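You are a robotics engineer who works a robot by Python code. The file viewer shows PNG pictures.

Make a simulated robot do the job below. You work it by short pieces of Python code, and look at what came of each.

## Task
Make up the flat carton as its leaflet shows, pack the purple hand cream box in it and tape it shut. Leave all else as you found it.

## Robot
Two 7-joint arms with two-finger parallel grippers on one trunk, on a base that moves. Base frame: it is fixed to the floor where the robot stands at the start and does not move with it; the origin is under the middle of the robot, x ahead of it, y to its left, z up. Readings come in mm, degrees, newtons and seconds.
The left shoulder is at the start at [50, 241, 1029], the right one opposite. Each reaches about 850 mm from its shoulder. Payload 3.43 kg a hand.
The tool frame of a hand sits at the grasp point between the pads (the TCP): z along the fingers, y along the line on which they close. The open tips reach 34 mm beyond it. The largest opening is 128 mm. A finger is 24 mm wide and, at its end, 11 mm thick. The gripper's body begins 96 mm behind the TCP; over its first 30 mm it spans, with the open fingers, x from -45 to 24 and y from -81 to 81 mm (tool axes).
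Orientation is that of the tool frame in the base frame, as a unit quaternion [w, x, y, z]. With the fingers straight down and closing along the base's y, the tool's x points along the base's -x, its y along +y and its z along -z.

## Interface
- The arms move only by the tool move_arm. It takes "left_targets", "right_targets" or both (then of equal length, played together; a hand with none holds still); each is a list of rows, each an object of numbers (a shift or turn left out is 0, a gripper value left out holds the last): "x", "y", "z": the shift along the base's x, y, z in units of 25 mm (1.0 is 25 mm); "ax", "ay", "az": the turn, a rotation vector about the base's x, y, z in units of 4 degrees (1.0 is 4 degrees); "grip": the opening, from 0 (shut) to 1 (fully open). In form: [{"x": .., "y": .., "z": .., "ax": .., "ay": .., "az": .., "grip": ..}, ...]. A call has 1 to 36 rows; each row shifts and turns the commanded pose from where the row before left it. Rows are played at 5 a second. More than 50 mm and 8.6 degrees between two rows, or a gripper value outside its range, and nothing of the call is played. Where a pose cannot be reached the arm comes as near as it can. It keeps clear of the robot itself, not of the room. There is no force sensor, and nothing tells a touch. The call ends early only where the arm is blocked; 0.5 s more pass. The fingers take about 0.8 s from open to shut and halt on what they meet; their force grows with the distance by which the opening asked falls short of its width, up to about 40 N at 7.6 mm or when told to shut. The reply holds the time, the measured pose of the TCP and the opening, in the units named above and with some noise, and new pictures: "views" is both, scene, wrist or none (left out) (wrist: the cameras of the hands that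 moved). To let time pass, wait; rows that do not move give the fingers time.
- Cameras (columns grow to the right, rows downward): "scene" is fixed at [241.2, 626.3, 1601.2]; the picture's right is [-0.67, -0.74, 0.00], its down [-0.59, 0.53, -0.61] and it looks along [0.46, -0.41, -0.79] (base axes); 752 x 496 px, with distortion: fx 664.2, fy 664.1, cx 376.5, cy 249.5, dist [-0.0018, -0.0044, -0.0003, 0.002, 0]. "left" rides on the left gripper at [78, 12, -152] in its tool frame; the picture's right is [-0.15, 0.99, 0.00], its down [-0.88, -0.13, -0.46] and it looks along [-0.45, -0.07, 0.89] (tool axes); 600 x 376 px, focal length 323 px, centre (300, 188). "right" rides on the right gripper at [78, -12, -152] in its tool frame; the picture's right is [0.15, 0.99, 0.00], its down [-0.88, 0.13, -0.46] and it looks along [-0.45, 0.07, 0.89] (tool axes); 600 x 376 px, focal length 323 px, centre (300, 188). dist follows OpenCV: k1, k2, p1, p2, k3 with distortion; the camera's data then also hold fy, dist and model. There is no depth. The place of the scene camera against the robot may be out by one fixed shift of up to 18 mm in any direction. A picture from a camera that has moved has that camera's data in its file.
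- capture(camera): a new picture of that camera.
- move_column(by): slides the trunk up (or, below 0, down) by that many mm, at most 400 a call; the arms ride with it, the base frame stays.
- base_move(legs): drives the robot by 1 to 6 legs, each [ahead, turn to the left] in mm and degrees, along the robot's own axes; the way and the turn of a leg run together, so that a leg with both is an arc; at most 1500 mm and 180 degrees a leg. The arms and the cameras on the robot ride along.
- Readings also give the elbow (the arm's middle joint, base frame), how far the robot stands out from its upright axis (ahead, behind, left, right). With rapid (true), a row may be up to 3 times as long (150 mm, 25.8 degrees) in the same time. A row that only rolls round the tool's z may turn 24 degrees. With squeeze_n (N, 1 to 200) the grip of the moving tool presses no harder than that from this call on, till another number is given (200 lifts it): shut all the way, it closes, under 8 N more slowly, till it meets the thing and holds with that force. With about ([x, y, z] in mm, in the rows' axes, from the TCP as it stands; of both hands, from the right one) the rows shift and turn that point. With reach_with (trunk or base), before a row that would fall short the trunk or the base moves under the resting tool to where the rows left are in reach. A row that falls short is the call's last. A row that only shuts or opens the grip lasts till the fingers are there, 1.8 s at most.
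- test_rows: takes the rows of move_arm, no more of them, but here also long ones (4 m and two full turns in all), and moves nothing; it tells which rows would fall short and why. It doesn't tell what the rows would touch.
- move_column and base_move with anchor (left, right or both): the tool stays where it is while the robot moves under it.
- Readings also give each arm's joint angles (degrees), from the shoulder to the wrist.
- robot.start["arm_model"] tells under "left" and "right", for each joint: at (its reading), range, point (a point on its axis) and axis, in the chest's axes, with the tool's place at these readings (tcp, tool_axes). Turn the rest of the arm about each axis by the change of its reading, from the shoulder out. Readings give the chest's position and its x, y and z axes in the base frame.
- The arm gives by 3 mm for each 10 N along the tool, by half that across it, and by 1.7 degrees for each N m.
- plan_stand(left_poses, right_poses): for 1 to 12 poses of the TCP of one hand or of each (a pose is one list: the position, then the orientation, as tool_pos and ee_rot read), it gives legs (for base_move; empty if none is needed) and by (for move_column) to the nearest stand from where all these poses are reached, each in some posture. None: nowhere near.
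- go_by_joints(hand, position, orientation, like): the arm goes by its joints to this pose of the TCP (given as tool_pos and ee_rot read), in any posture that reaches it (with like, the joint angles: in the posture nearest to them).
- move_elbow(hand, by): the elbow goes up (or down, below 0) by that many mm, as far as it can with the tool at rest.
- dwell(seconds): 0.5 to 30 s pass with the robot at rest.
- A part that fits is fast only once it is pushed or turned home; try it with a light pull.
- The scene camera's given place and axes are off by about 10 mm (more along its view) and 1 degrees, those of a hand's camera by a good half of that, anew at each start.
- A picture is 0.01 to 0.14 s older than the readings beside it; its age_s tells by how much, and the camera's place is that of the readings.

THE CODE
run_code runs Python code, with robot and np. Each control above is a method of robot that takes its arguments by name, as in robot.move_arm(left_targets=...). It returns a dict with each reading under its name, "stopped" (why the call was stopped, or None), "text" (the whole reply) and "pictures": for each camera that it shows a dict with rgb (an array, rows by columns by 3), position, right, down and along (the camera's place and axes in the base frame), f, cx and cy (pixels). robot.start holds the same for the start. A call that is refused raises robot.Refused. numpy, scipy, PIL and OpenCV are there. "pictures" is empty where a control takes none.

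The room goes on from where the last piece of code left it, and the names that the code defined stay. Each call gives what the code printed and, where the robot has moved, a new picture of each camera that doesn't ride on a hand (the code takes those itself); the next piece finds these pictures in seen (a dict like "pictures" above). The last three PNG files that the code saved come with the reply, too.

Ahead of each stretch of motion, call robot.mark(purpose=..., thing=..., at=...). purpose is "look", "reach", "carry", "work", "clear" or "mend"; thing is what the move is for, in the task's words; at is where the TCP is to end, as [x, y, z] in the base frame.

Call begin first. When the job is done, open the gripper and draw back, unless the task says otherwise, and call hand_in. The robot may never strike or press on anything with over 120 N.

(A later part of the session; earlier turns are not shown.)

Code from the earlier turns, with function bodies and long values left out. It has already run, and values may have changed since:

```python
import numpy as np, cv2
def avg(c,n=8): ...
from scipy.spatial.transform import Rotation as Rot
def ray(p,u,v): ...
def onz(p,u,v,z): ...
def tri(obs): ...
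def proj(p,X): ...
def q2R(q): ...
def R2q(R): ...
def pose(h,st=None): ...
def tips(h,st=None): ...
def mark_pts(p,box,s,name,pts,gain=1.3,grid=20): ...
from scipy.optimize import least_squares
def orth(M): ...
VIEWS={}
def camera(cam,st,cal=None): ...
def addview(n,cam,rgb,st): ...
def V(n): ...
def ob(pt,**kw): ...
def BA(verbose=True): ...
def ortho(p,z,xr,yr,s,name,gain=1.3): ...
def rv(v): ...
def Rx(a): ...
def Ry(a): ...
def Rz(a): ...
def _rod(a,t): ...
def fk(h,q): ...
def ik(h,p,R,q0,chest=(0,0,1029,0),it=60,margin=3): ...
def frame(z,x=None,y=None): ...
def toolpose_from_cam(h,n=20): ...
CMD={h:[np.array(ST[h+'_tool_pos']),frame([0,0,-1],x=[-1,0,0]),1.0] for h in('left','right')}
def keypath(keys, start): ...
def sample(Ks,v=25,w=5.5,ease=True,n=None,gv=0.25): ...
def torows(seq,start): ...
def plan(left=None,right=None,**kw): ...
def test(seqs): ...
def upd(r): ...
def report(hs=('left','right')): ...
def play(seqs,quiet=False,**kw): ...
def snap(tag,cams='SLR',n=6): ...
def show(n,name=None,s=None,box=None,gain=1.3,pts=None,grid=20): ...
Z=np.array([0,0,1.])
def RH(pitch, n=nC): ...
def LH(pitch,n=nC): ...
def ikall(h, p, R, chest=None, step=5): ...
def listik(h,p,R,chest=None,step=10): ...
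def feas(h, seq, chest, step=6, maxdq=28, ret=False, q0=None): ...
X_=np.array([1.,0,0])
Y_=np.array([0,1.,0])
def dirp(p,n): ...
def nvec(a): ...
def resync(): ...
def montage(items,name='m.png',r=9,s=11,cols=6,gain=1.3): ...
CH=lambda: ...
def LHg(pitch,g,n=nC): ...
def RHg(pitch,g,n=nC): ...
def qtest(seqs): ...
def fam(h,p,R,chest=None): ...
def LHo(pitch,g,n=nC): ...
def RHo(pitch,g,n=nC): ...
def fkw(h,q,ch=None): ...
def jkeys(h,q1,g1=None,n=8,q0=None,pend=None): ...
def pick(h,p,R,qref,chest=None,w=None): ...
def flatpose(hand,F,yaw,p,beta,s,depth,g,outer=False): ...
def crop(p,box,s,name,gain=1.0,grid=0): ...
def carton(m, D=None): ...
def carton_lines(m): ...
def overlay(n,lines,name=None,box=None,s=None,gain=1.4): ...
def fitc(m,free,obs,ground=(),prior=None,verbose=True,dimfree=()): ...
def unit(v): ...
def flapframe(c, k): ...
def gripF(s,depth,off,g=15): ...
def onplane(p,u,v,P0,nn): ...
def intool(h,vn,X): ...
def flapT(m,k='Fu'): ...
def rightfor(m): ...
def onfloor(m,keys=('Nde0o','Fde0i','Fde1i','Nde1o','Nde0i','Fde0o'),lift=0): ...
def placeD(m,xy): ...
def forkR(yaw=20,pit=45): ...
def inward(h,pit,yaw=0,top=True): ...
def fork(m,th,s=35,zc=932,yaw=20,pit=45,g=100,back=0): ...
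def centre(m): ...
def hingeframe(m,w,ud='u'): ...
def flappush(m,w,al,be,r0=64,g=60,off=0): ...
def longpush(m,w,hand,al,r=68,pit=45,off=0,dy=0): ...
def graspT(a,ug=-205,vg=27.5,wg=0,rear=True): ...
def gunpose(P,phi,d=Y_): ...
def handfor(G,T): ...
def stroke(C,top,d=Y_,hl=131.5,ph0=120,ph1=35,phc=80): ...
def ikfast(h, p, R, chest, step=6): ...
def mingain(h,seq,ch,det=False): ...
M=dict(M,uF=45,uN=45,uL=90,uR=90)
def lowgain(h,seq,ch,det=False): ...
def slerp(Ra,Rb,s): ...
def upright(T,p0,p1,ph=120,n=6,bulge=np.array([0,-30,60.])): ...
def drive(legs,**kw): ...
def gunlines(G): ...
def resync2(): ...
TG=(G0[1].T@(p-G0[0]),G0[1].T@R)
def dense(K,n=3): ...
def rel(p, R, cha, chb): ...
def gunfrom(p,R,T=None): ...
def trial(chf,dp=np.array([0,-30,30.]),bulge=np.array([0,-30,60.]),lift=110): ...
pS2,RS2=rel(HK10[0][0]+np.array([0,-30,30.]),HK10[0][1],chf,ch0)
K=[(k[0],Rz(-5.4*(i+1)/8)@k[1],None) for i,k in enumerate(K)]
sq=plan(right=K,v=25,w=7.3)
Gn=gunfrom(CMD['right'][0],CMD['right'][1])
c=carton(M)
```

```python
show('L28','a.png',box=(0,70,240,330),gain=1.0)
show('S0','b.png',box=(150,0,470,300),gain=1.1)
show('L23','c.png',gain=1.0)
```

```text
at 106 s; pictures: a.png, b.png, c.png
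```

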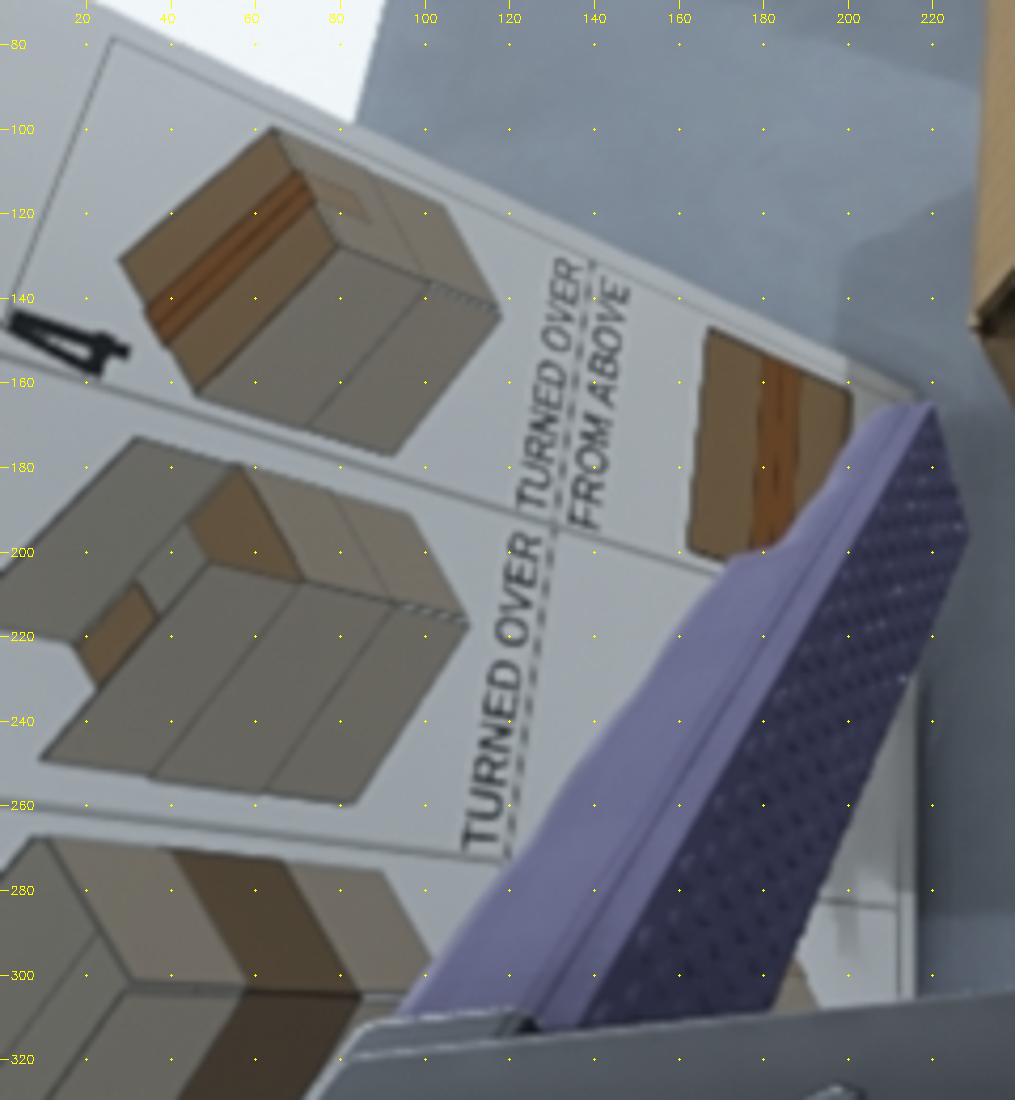

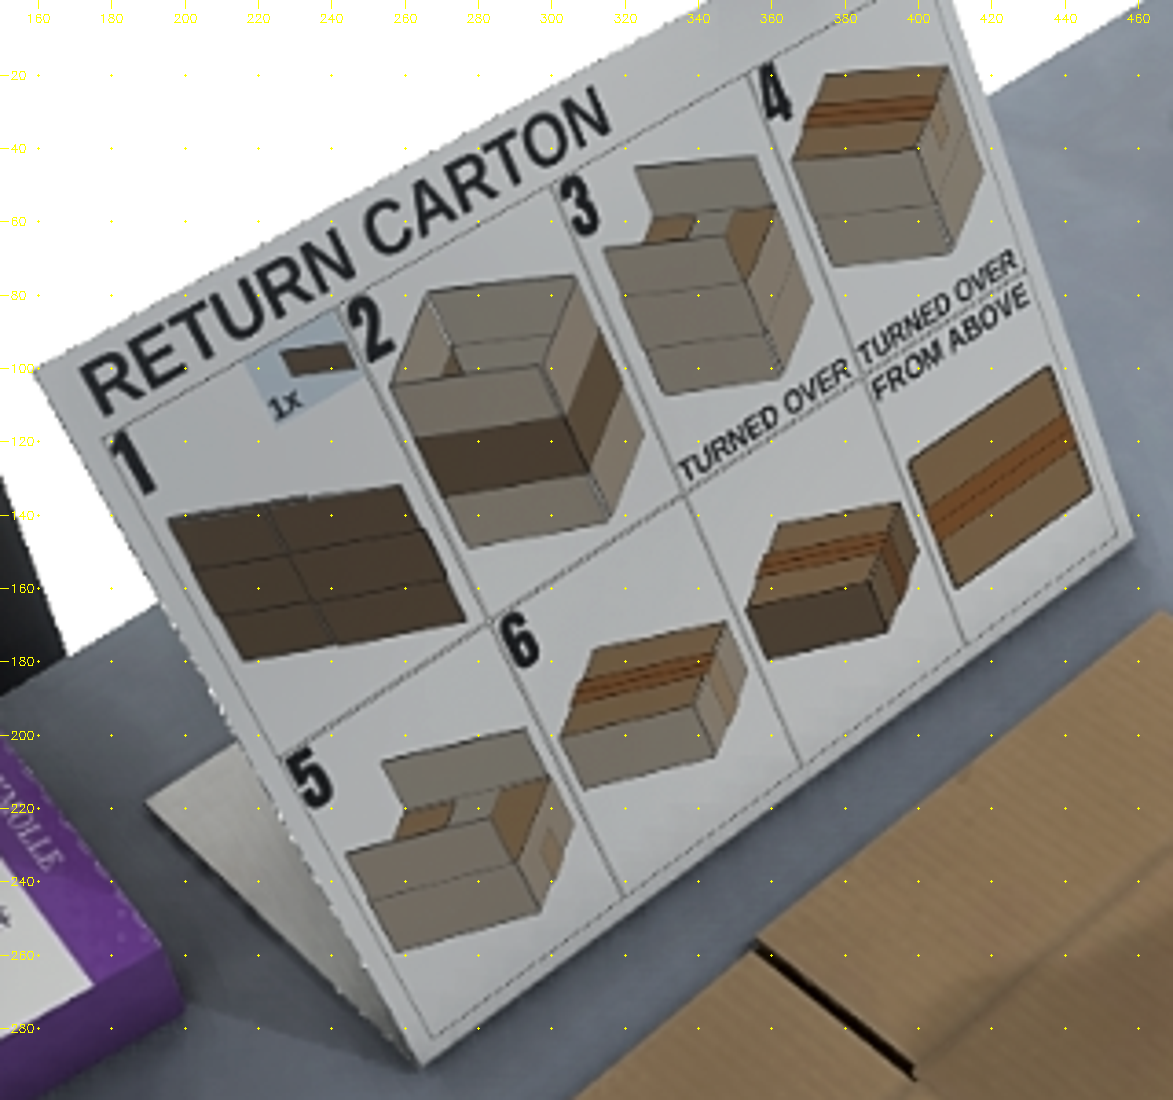

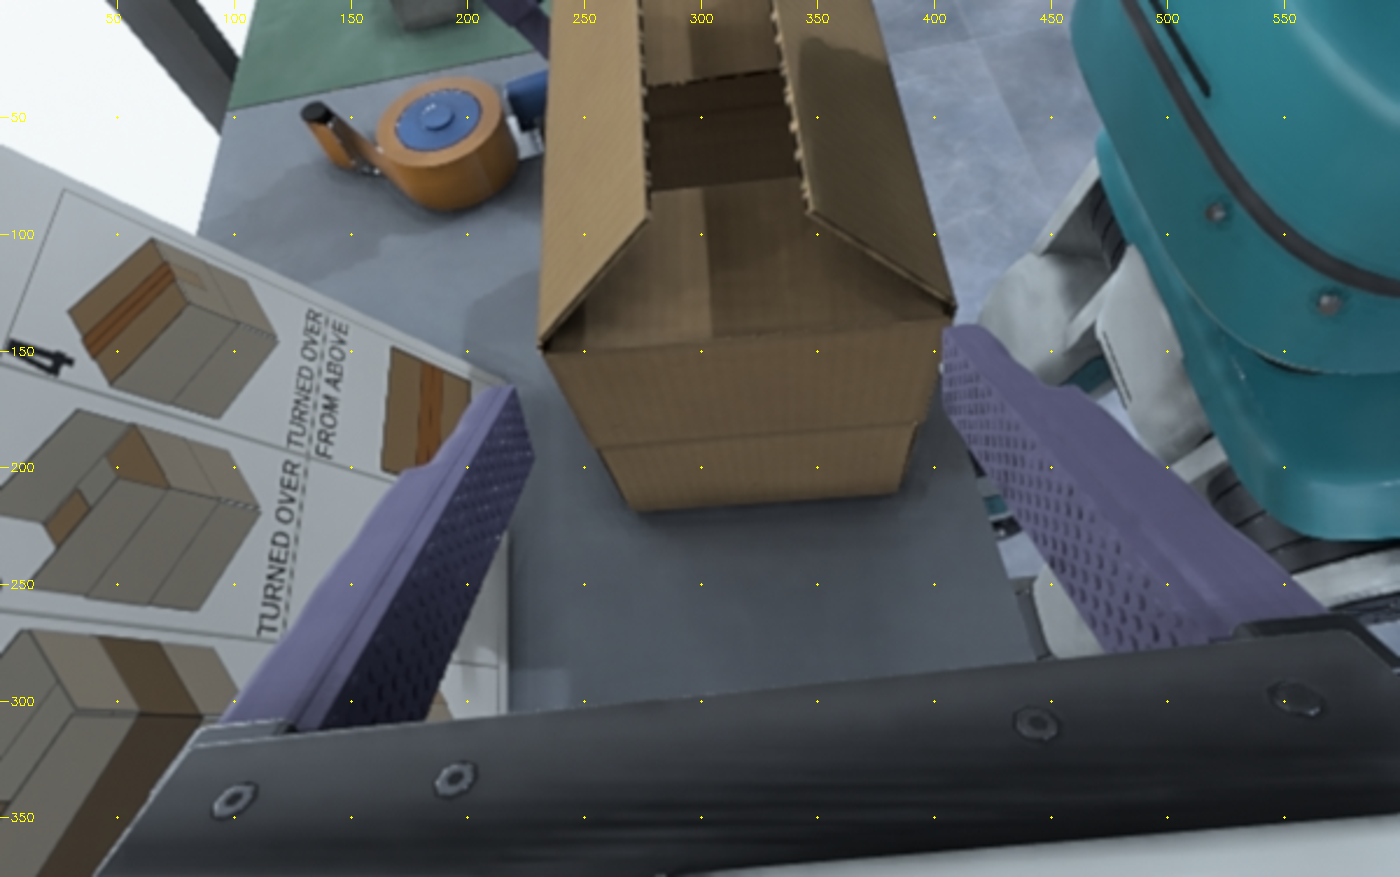

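```python
YAW=-1.26; dS=Rz(YAW)@Y_; nS=Rz(YAW)@X_
Cc=centre(M); print(Cc)
def seam(s,z,off=0,C=None):
    C=Cc if C is None else C
    return np.array([C[0],C[1],0])+dS*s+nS*off+Z*z
def lhold(s,z,pit=20,off=0):
    R=Rz(YAW)@inward('left',pit); return seam(s,z,off)-34*R[:,2]+12*R[:,0],R
a=lhold(125,1040,24); b=lhold(100,1018); c_=lhold(100,968)
K=[(a[0],a[1],0.9),(b[0],b[1],0.88),(c_[0],c_[1],92/128)]
sq=plan(left=K,v=16,w=5)
print(c_[0]); test(sq)
for p,R,g in sq['left']: print((p+34*R[:,2]-12*R[:,0]).round(),round(g*128))
```

```text
[596.35 -49.2  970.47]
[599.16  78.61 990.9 ]
TEST 14 rows: every row is in reach
[ 604.  172. 1054.] 115
[ 603.  159. 1054.] 115
[ 602.  142. 1053.] 115
[ 601.  126. 1051.] 115
[ 600.  110. 1049.] 115
[ 600.   96. 1046.] 115
[ 599.   83. 1042.] 115
[ 599.   69. 1037.] 115
[ 599.   55. 1027.] 113
[ 599.   51. 1015.] 111
[ 599.   51. 1001.] 105
[599.  51. 986.] 99
[599.  51. 974.] 94
[599.  51. 968.] 92
at 106 s; pictures: scene
```

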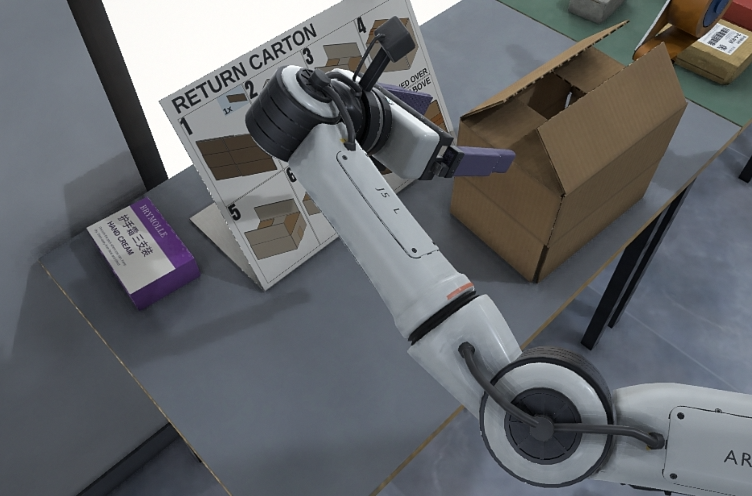

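```python
m1=lhold(100,992)
K=[(a[0],a[1],0.9),(b[0],b[1],0.88),(c_[0],c_[1],92/128)]
s1=plan(left=K[:2],v=20,w=5,ease=False)['left']
s2=[[b[0]+(c_[0]-b[0])*t,c_[1],0.88+(92/128-0.88)*min(1,t*1.3)] for t in (0.25,0.48,0.68,0.84,0.95,1.0)]
robot.mark(purpose='work',thing='carton long flaps',at=[float(v) for v in c_[0]])
play({'left':s1+s2})
snap('29')
M.update(uF=90,uN=90)
Gn=gunfrom(CMD['right'][0],CMD['right'][1])
overlay('S29',gunlines(Gn)+carton_lines(M),'a.png',box=(440,0,752,280))
overlay('L29',gunlines(Gn)+carton_lines(M),'b.png')
show('L29','c.png',box=(200,0,400,130))
```

```text
left pos [ 598.5   76.9 1000.8] err [-0.66 -1.71  9.9 ] rot err [-1.48 -0.59  0.11] gap 91.9 q [57.7, 20.2, -41.9, 54.0, -65.0, 81.3, -80.6] elb [307.5, 354.4, 1053.3]
t 108.5 chest [33.0, -11.3, 1201.1] base [33.2, -12.1, 5.3]
at 109 s; pictures: scene, a.png, b.png, c.png
```

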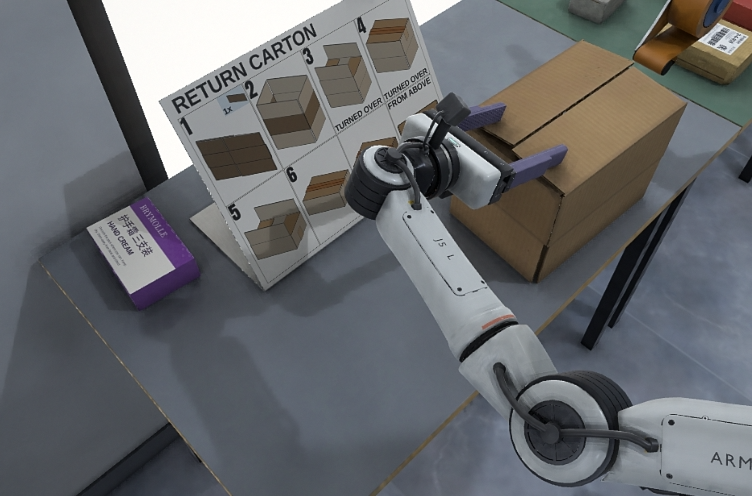

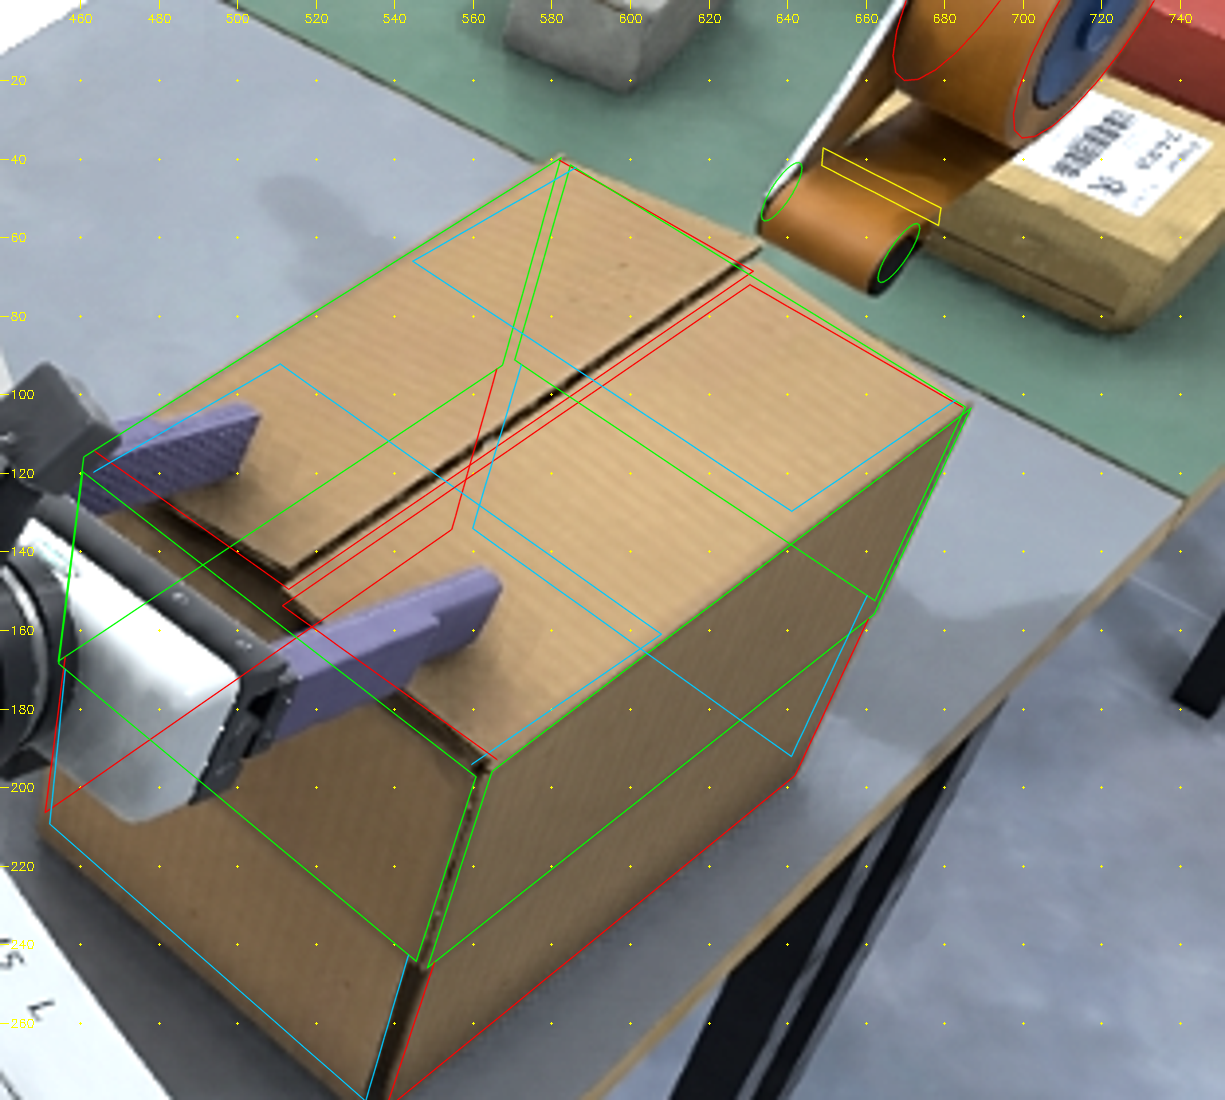

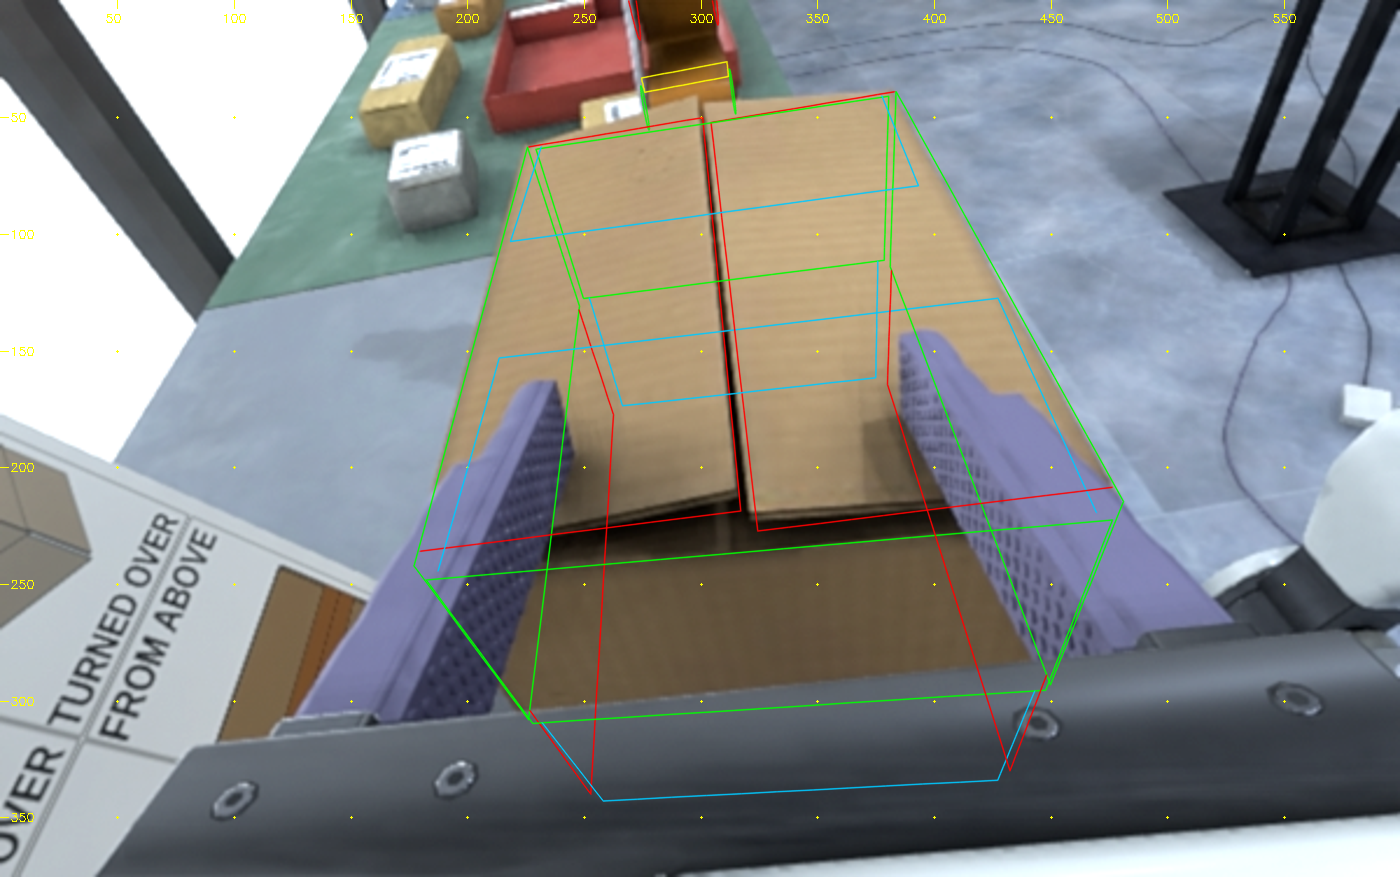

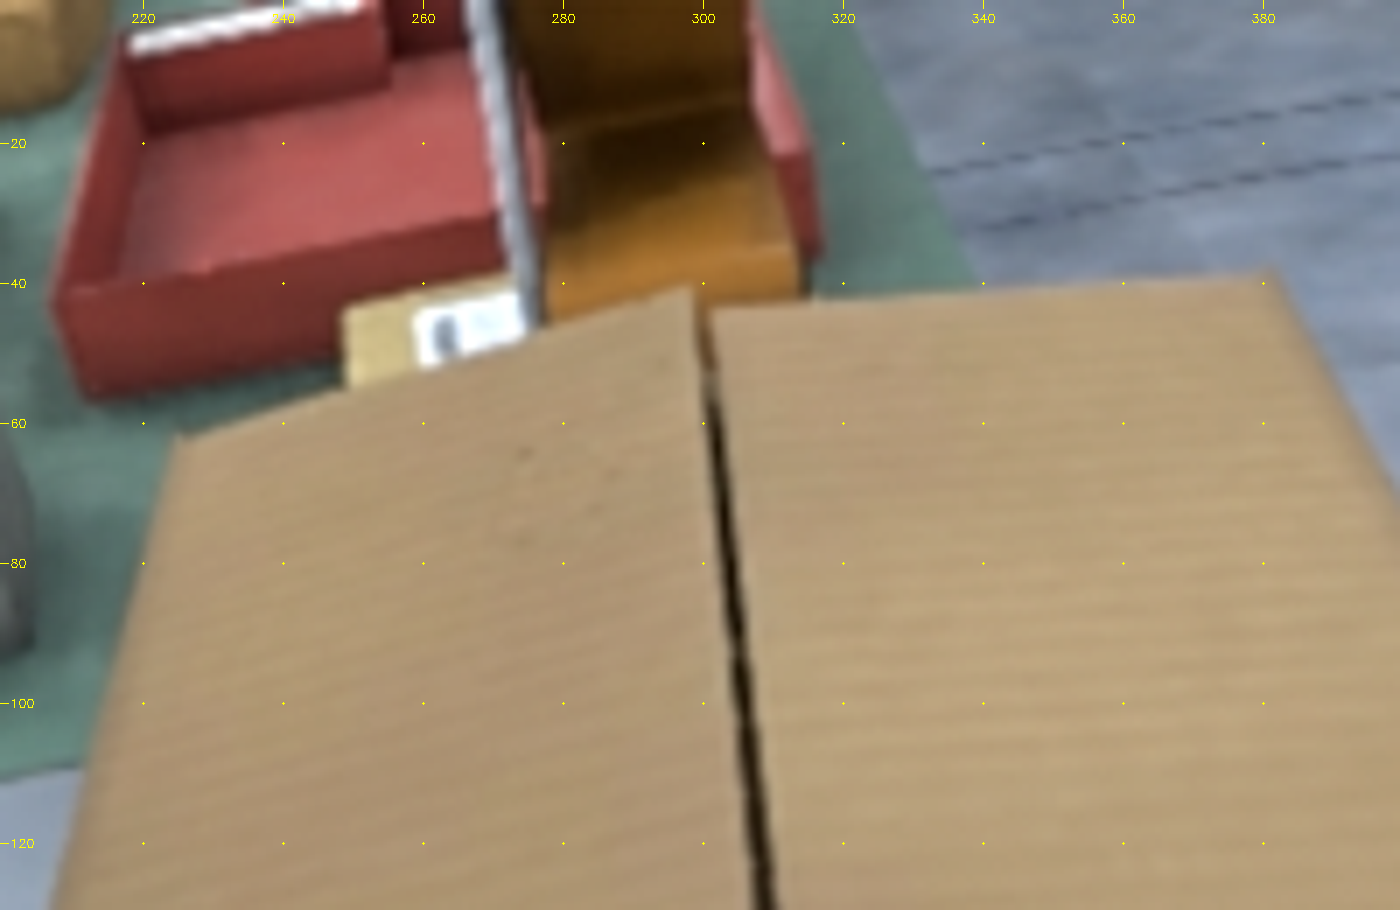

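```python
obs=[('L29','Fue1o',314.3,209.5),('L29','Nue0o',320.5,217.8),('L29','Fue0o',298.3,40.3),('L29','Nue1o',301,43.7),('L29','Fur0o',225,62),('L29','Nur1o',381,37.7),
('S29','Fue1o',512.5,143.7),('S29','Fue0o',632,62),('S29','Fur0o',582,38.5),('S29','Nur1o',686,102),('S29','Nur0o',565,193),('S29','Nue0o',512,148.5)]
M2=fitc(M,['x','y','rz','th','uF','uN'],obs)
montage([(o[0],o[1],o[2],o[3]) for o in obs],'a.png')
print(centre(M2)); c=carton(M2); print({k:c[k].round(1) for k in ['Fue0o','Fue1o','Nue0o','Nue1o']})
p,R=pose('left'); print(tips('left'))
```

```text
{'x': 689.7, 'y': 72.8, 'z': 920.5, 'rx': -0.0, 'ry': -0.1, 'rz': -1.3, 'th': 87.7, 'uF': 84.3, 'uL': 90.0, 'uN': 84.6, 'uR': 90.0, 'dF': 0.0, 'dL': 1.6, 'dN': 0.0, 'dR': 0.7} {}
[('L29', 'Fue1o', [-2.1, -0.5]), ('L29', 'Fue0o', [-0.5, 1.8]), ('L29', 'Nue1o', [1.4, 0.6]), ('S29', 'Nur1o', [-1.9, 0.5])] []
[597.47 -49.83 970.47]
{'Fue0o': array([ 597.1, -178. ,  980.9]), 'Fue1o': array([602.7,  71.2, 980.7]), 'Nue0o': array([597.8,  78.4, 980.3]), 'Nue1o': array([ 592.3, -170.9,  980.5])}
[[ 644.11   47.56  979.12]
 [ 552.24   49.4   978.11]
 [ 643.71   39.94 1001.87]
 [ 551.83   41.78 1000.87]]
at 109 s; pictures: a.png
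```

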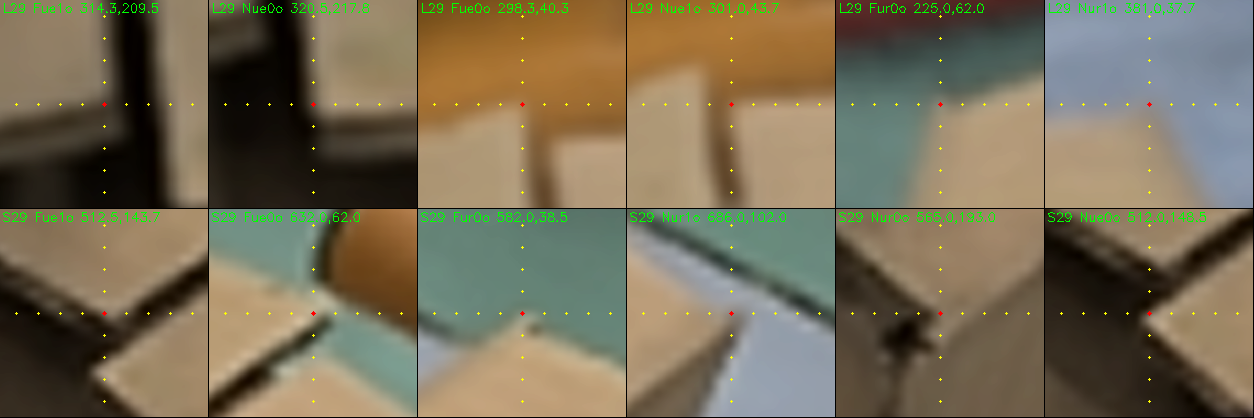

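```python
M=dict(M2); M.update(uF=90,uN=90); Cc=centre(M); c=carton(M)
TOP=972.2
HLW=((c['Luh0o']+c['Luh1o'])/2-(c['Ruh0o']+c['Ruh1o'])/2)@dS/2; print('half length',HLW)
def gk(s,z,ph,yaw=-3.6,top=None,off=0):
    G=gunpose(seam(s,(TOP if top is None else top)+z,off),ph,Rz(yaw)@Y_); p,R=handfor(G,TG); return (p,R,None)
def meas(h,n=25):
    p,R,_,_=toolpose_from_cam(h,n); return p,R
def load(h='right',n=25,lab=''):
    p,R=meas(h,n); dp=p-CMD[h][0]; dr=np.degrees(Rot.from_matrix(R@CMD[h][1].T).as_rotvec())
    s=f'{lab} {h} dp {dp.round(1)} drot {dr.round(2)}'
    if h=='right':
        G=gunfrom(p,R); Gc=gunfrom(*CMD[h][:2]); r=G[0]-seam(0,0)
        s+=f' roller s {r@dS:.1f} off {r@nS:.1f} z {G[0][2]:.1f} (moved {(G[0]-Gc[0]).round(1)}) phi {np.degrees(np.arctan2(-G[1][2,0],-G[1][:,0]@dS)):.1f}'
    print(s); return p,R
load('right',lab='free')
KR=[gk(-HLW-12-22,-45,120),gk(-HLW-12-5,-45,120)]
KL=[(CMD['left'][0]-Z*5,None,None),(CMD['left'][0]-Z*6,None,None)]
sq=plan(left=KL,right=KR,v=12); print(len(sq['right']))
robot.mark(purpose='work',thing='tape gun on carton end wall',at=[float(v) for v in KR[-1][0]])
play(sq)
load('right'); load('left')
snap('30')
Gn=gunfrom(*meas('right'))
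overlay('S30',gunlines(Gn)+carton_lines(M),'a.png',box=(560,0,752,140))
overlay('L30',gunlines(Gn)+carton_lines(M),'b.png',box=(150,0,500,260))
```

```text
half length 131.2476018657519
free right dp [-1.2 -1.   0.3] drot [ 0.04 -0.14 -0.04] roller s -203.9 off 8.3 z 952.4 (moved [-0.7 -0.9  0.4]) phi 120.2
8
left pos [599.6  75.5 995.6] err [ 0.44 -3.11 10.7 ] rot err [-1.7  -0.59  0.1 ] gap 91.8 q [57.6, 19.7, -41.9, 52.8, -64.9, 81.4, -81.6] elb [309.5, 347.7, 1053.5]
right pos [ 570.2 -318.4 1083.2] err [-1.91 -0.88  1.09] rot err [-0.67 -0.06 -0.08] gap 21.7 q [40.4, 64.5, -77.9, 121.7, -59.8, -89.3, -40.3] elb [228.2, -508.6, 1089.1]
t 110.6 chest [32.8, -11.5, 1201.1] base [33.2, -12.1, 5.3]
 right dp [-2.3 -0.5 -0.2] drot [-0.58 -0.16  0.06] roller s -150.3 off -1.9 z 925.9 (moved [-2.  -2.  -1.3]) phi 119.4
 left dp [ 2.  -1.9 11.1] drot [-1.73 -0.52  0.02]
at 111 s; pictures: scene, a.png, b.png
```

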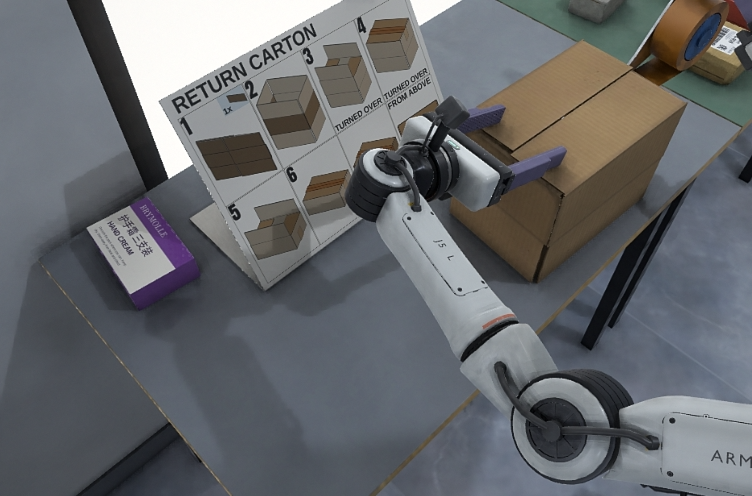

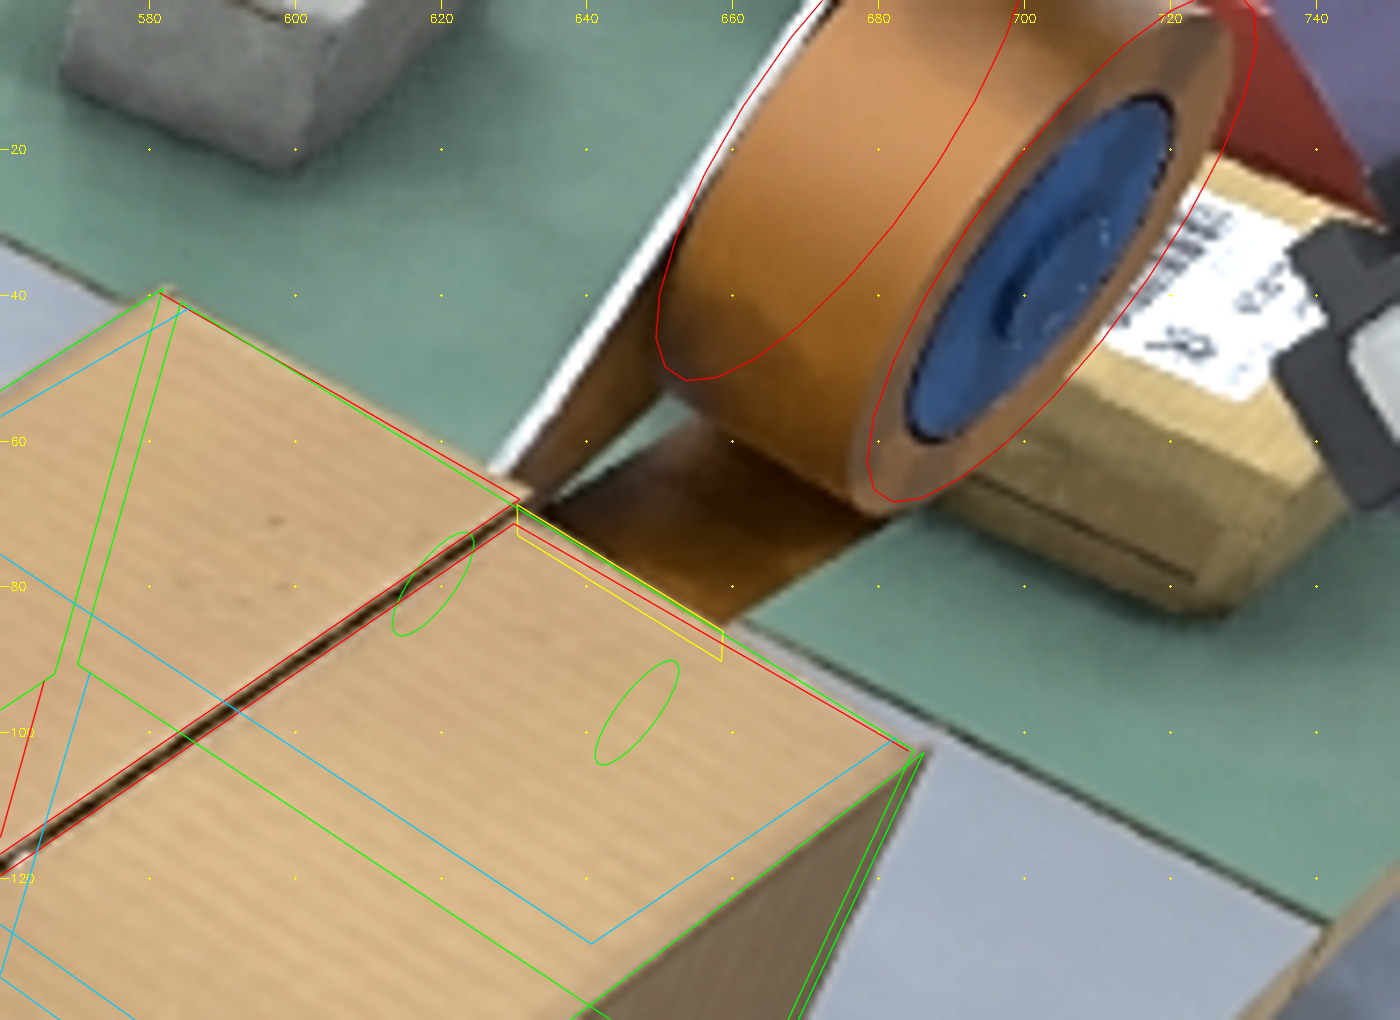

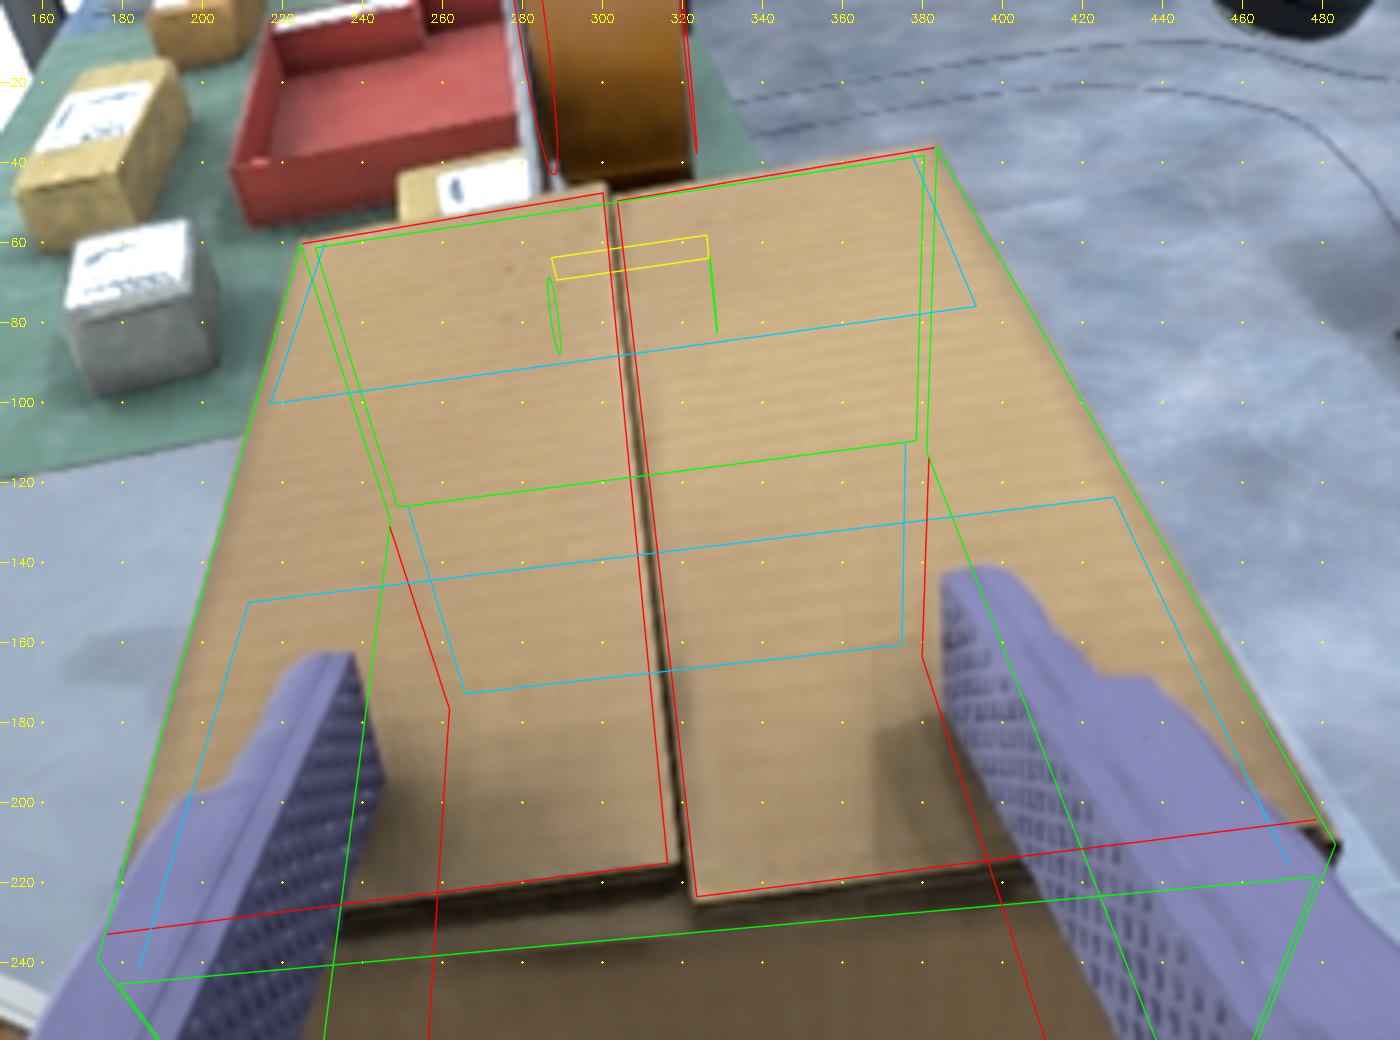

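```python
print(VIEWS['S29'].keys())
st=VIEWS['R29']['st'] if 'st' in VIEWS['R29'] else None
show('S29','a.png',box=(625,30,690,85),gain=1.6)
show('L29','b.png',box=(262,0,330,52),gain=1.6)
show('S30','c.png',box=(660,0,745,75),gain=1.5)
```

```text
dict_keys(['cam', 'rgb', 'st'])
at 111 s; pictures: a.png, b.png, c.png
```

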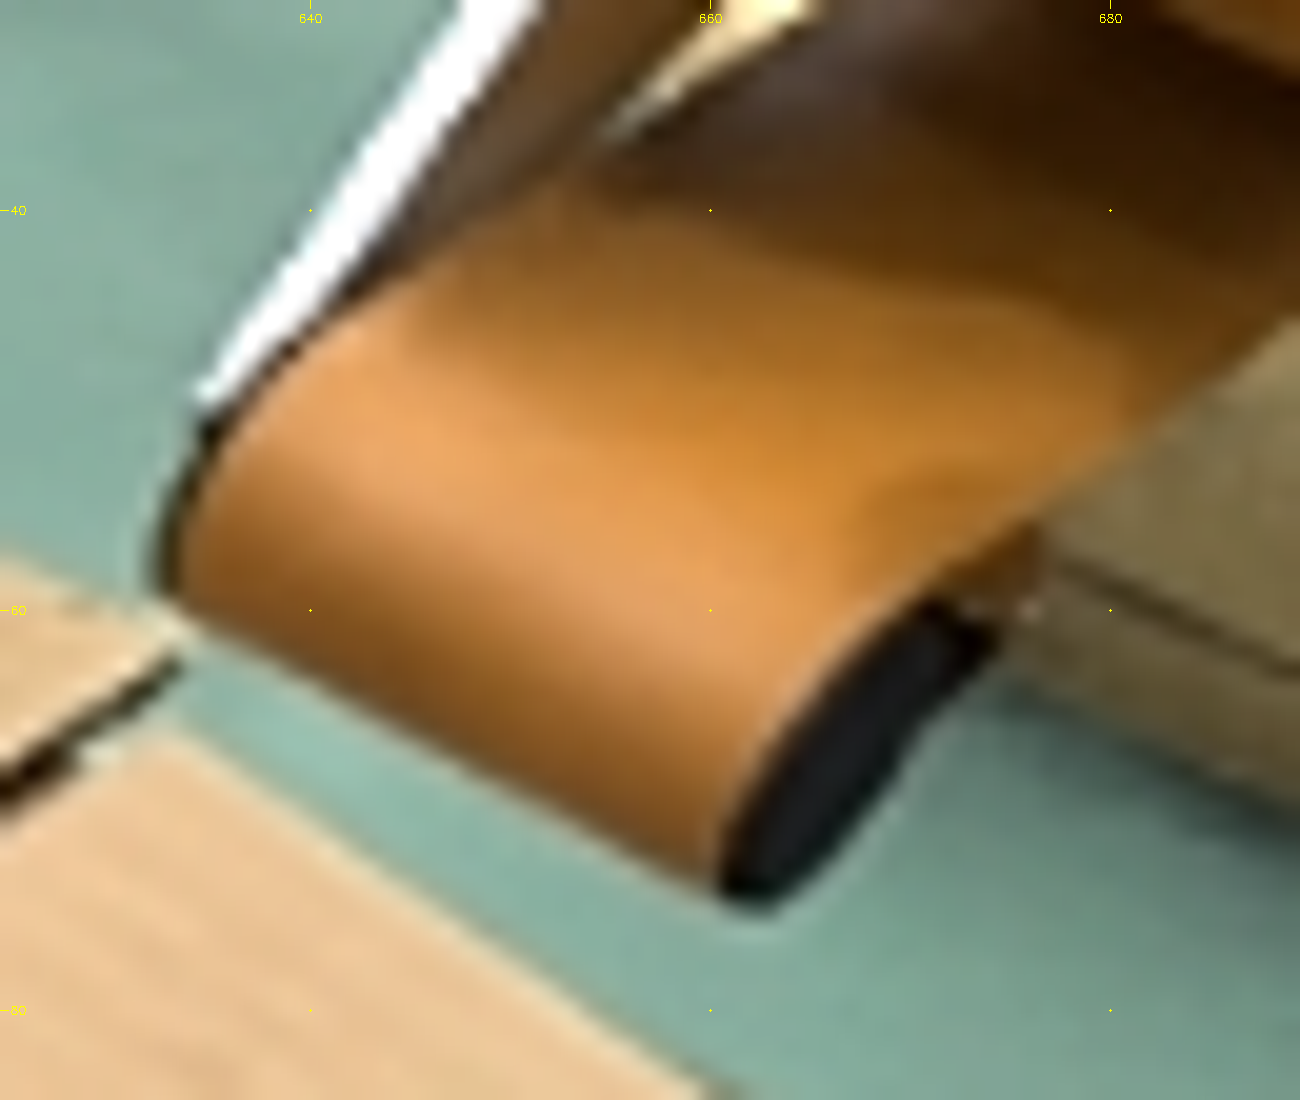

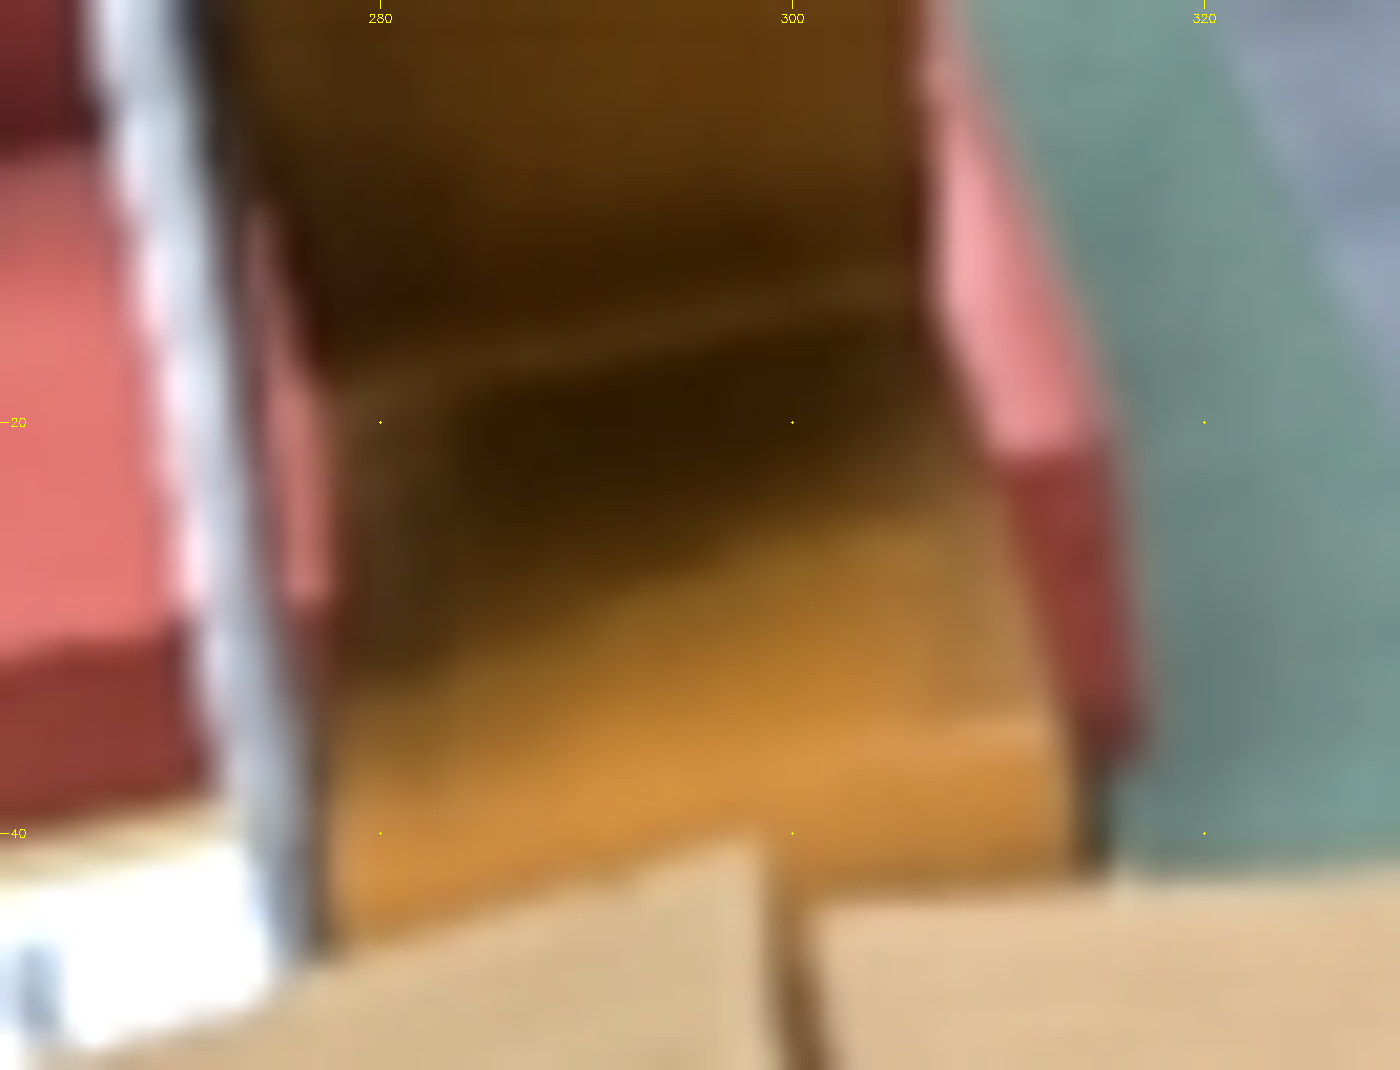

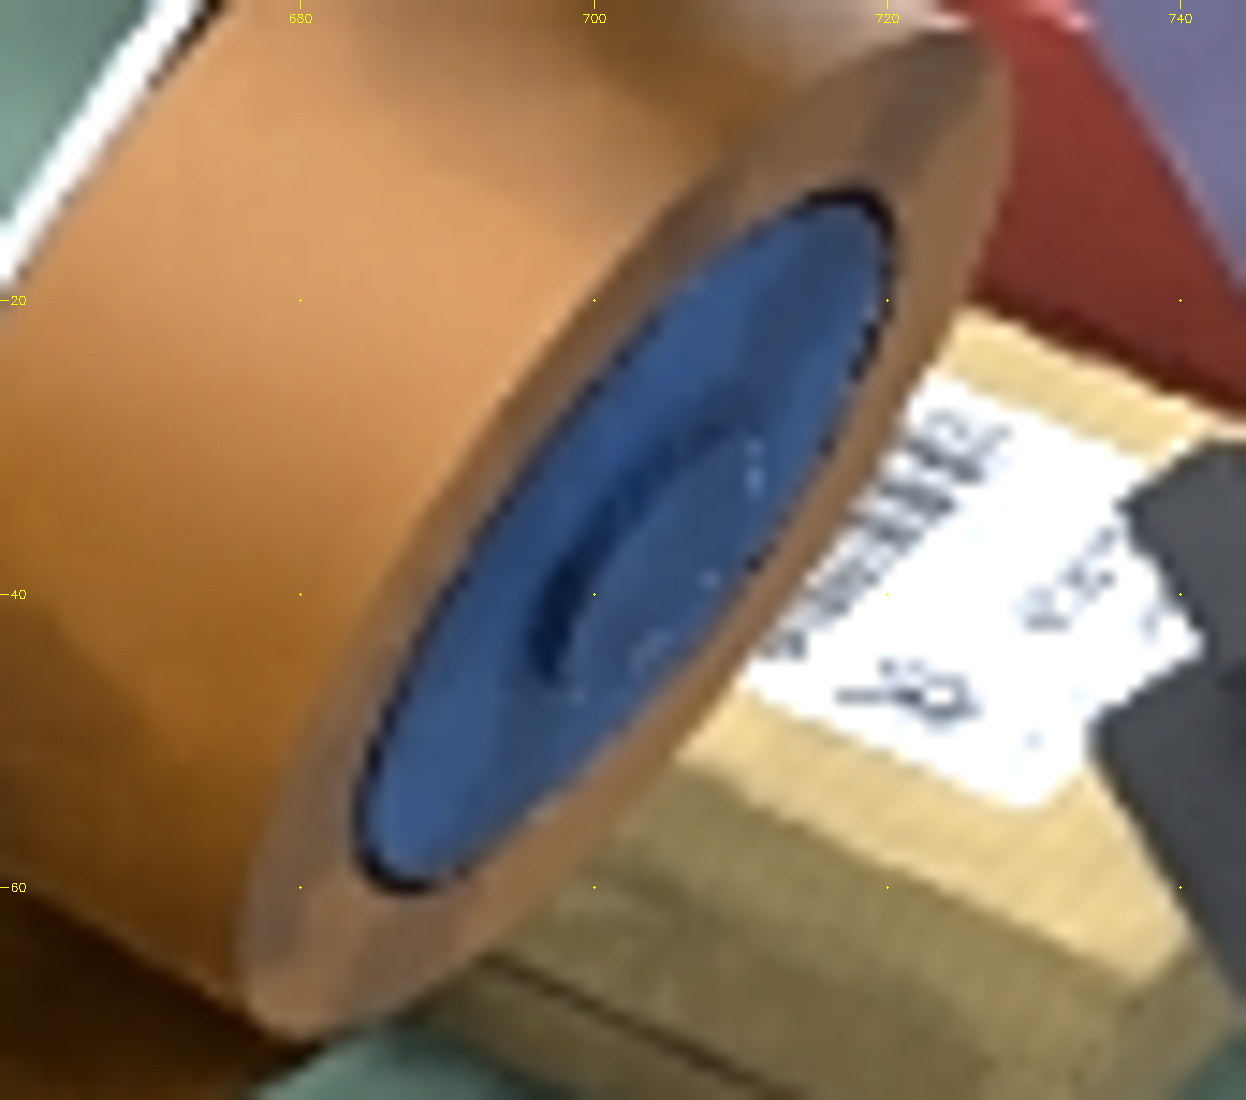

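```python
def Gof(n):
    st=VIEWS[n]['st']; return gunfrom(np.array(st['right_tool_pos']),q2R(st['right_ee_rot']))
Ga=Gof('S28'); Gb=Gof('S29'); print(Ga[0],Gb[0])
G29=((Ga[0]+Gb[0])/2,orth(Ga[1]+Gb[1]))
tt=np.linspace(0,2*np.pi,73)
def f(x):
    o=G29[0]+x; R=G29[1]
    r=list(proj(V('S29'),o+R@[0,0,26])[0]-[667,67])
    ring=proj(V('L29'),np.array([o+R@[12*np.cos(a),12*np.sin(a),26] for a in tt]))
    i=ring[:,1].argmin(); r+=[ring[i,1]-34.3, ring[i,0]-314.6]
    return np.r_[r,x/30]
s=least_squares(f,np.zeros(3)); print(s.x,f(s.x), 'in gun frame',G29[1].T@s.x)
G30=Gof('S30'); print(proj(V('S30'),G30[0]+G30[1]@[-105.2,58,25]), 'seen 702,36.3')
```

```text
[ 602.33 -252.55  951.17] [ 601.34 -253.83  952.44]
[-1.56  1.93 -5.57] [ 0.21  1.08 -0.64 -0.75 -0.05  0.06 -0.19] in gun frame [5.8  1.13 1.54]
[[704.34  34.07]] seen 702,36.3
at 111 s; pictures: none, as the robot has not moved
```

```python
TG0=(TG[0].copy(),TG[1].copy())
TG=(TG0[0]-np.array([5,0.5,1.5]),TG0[1])
load('right')
Gc_=gunfrom(*CMD['right'][:2]); r=Gc_[0]-seam(0,0); print('cmd',r@dS,r@nS,Gc_[0][2])
KR=[gk(-143.3,-50,120,off=1.5),gk(-143.3,-8,119,off=1.5)]
sq={'right':[[*KR[0][:2],0.],[*KR[0][:2],0.]]+sample({'right':[[*KR[0][:2],0.],[*KR[1][:2],0.]]},v=9)['right']}
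robot.mark(purpose='work',thing='tape gun up the end wall',at=[float(v) for v in KR[-1][0]])
play(sq)
load('right'); load('left')
snap('31')
Gn=Gof('S31')
overlay('S31',gunlines(Gn),'a.png',box=(590,0,730,110),gain=1.6)
overlay('L31',gunlines(Gn),'b.png',box=(240,0,370,90),gain=1.6)
```

```text
right dp [-2.3 -0.5 -0.2] drot [-0.58 -0.16  0.06] roller s -148.3 off -3.3 z 921.3 (moved [-2.  -2.1 -1.3]) phi 119.4
cmd -146.1210941293986 -1.4143554495842943 922.6198729810777
right pos [ 574.6 -312.6 1125.5] err [-0.67 -0.63 -0.31] rot err [-0.72 -0.14  0.01] gap 21.7 q [43.7, 66.3, -74.4, 126.4, -54.9, -87.2, -46.4] elb [233.2, -513.0, 1100.3]
t 112.7 chest [32.8, -11.6, 1201.1] base [33.2, -12.1, 5.3]
 right dp [-0.6 -1.8 -0. ] drot [-0.62 -0.22  0.  ] roller s -146.9 off 1.6 z 963.0 (moved [-0.  -3.6 -1.2]) phi 118.4
 left dp [ 1.9 -2.1 11.2] drot [-1.75 -0.43  0.02]
at 113 s; pictures: scene, a.png, b.png
```

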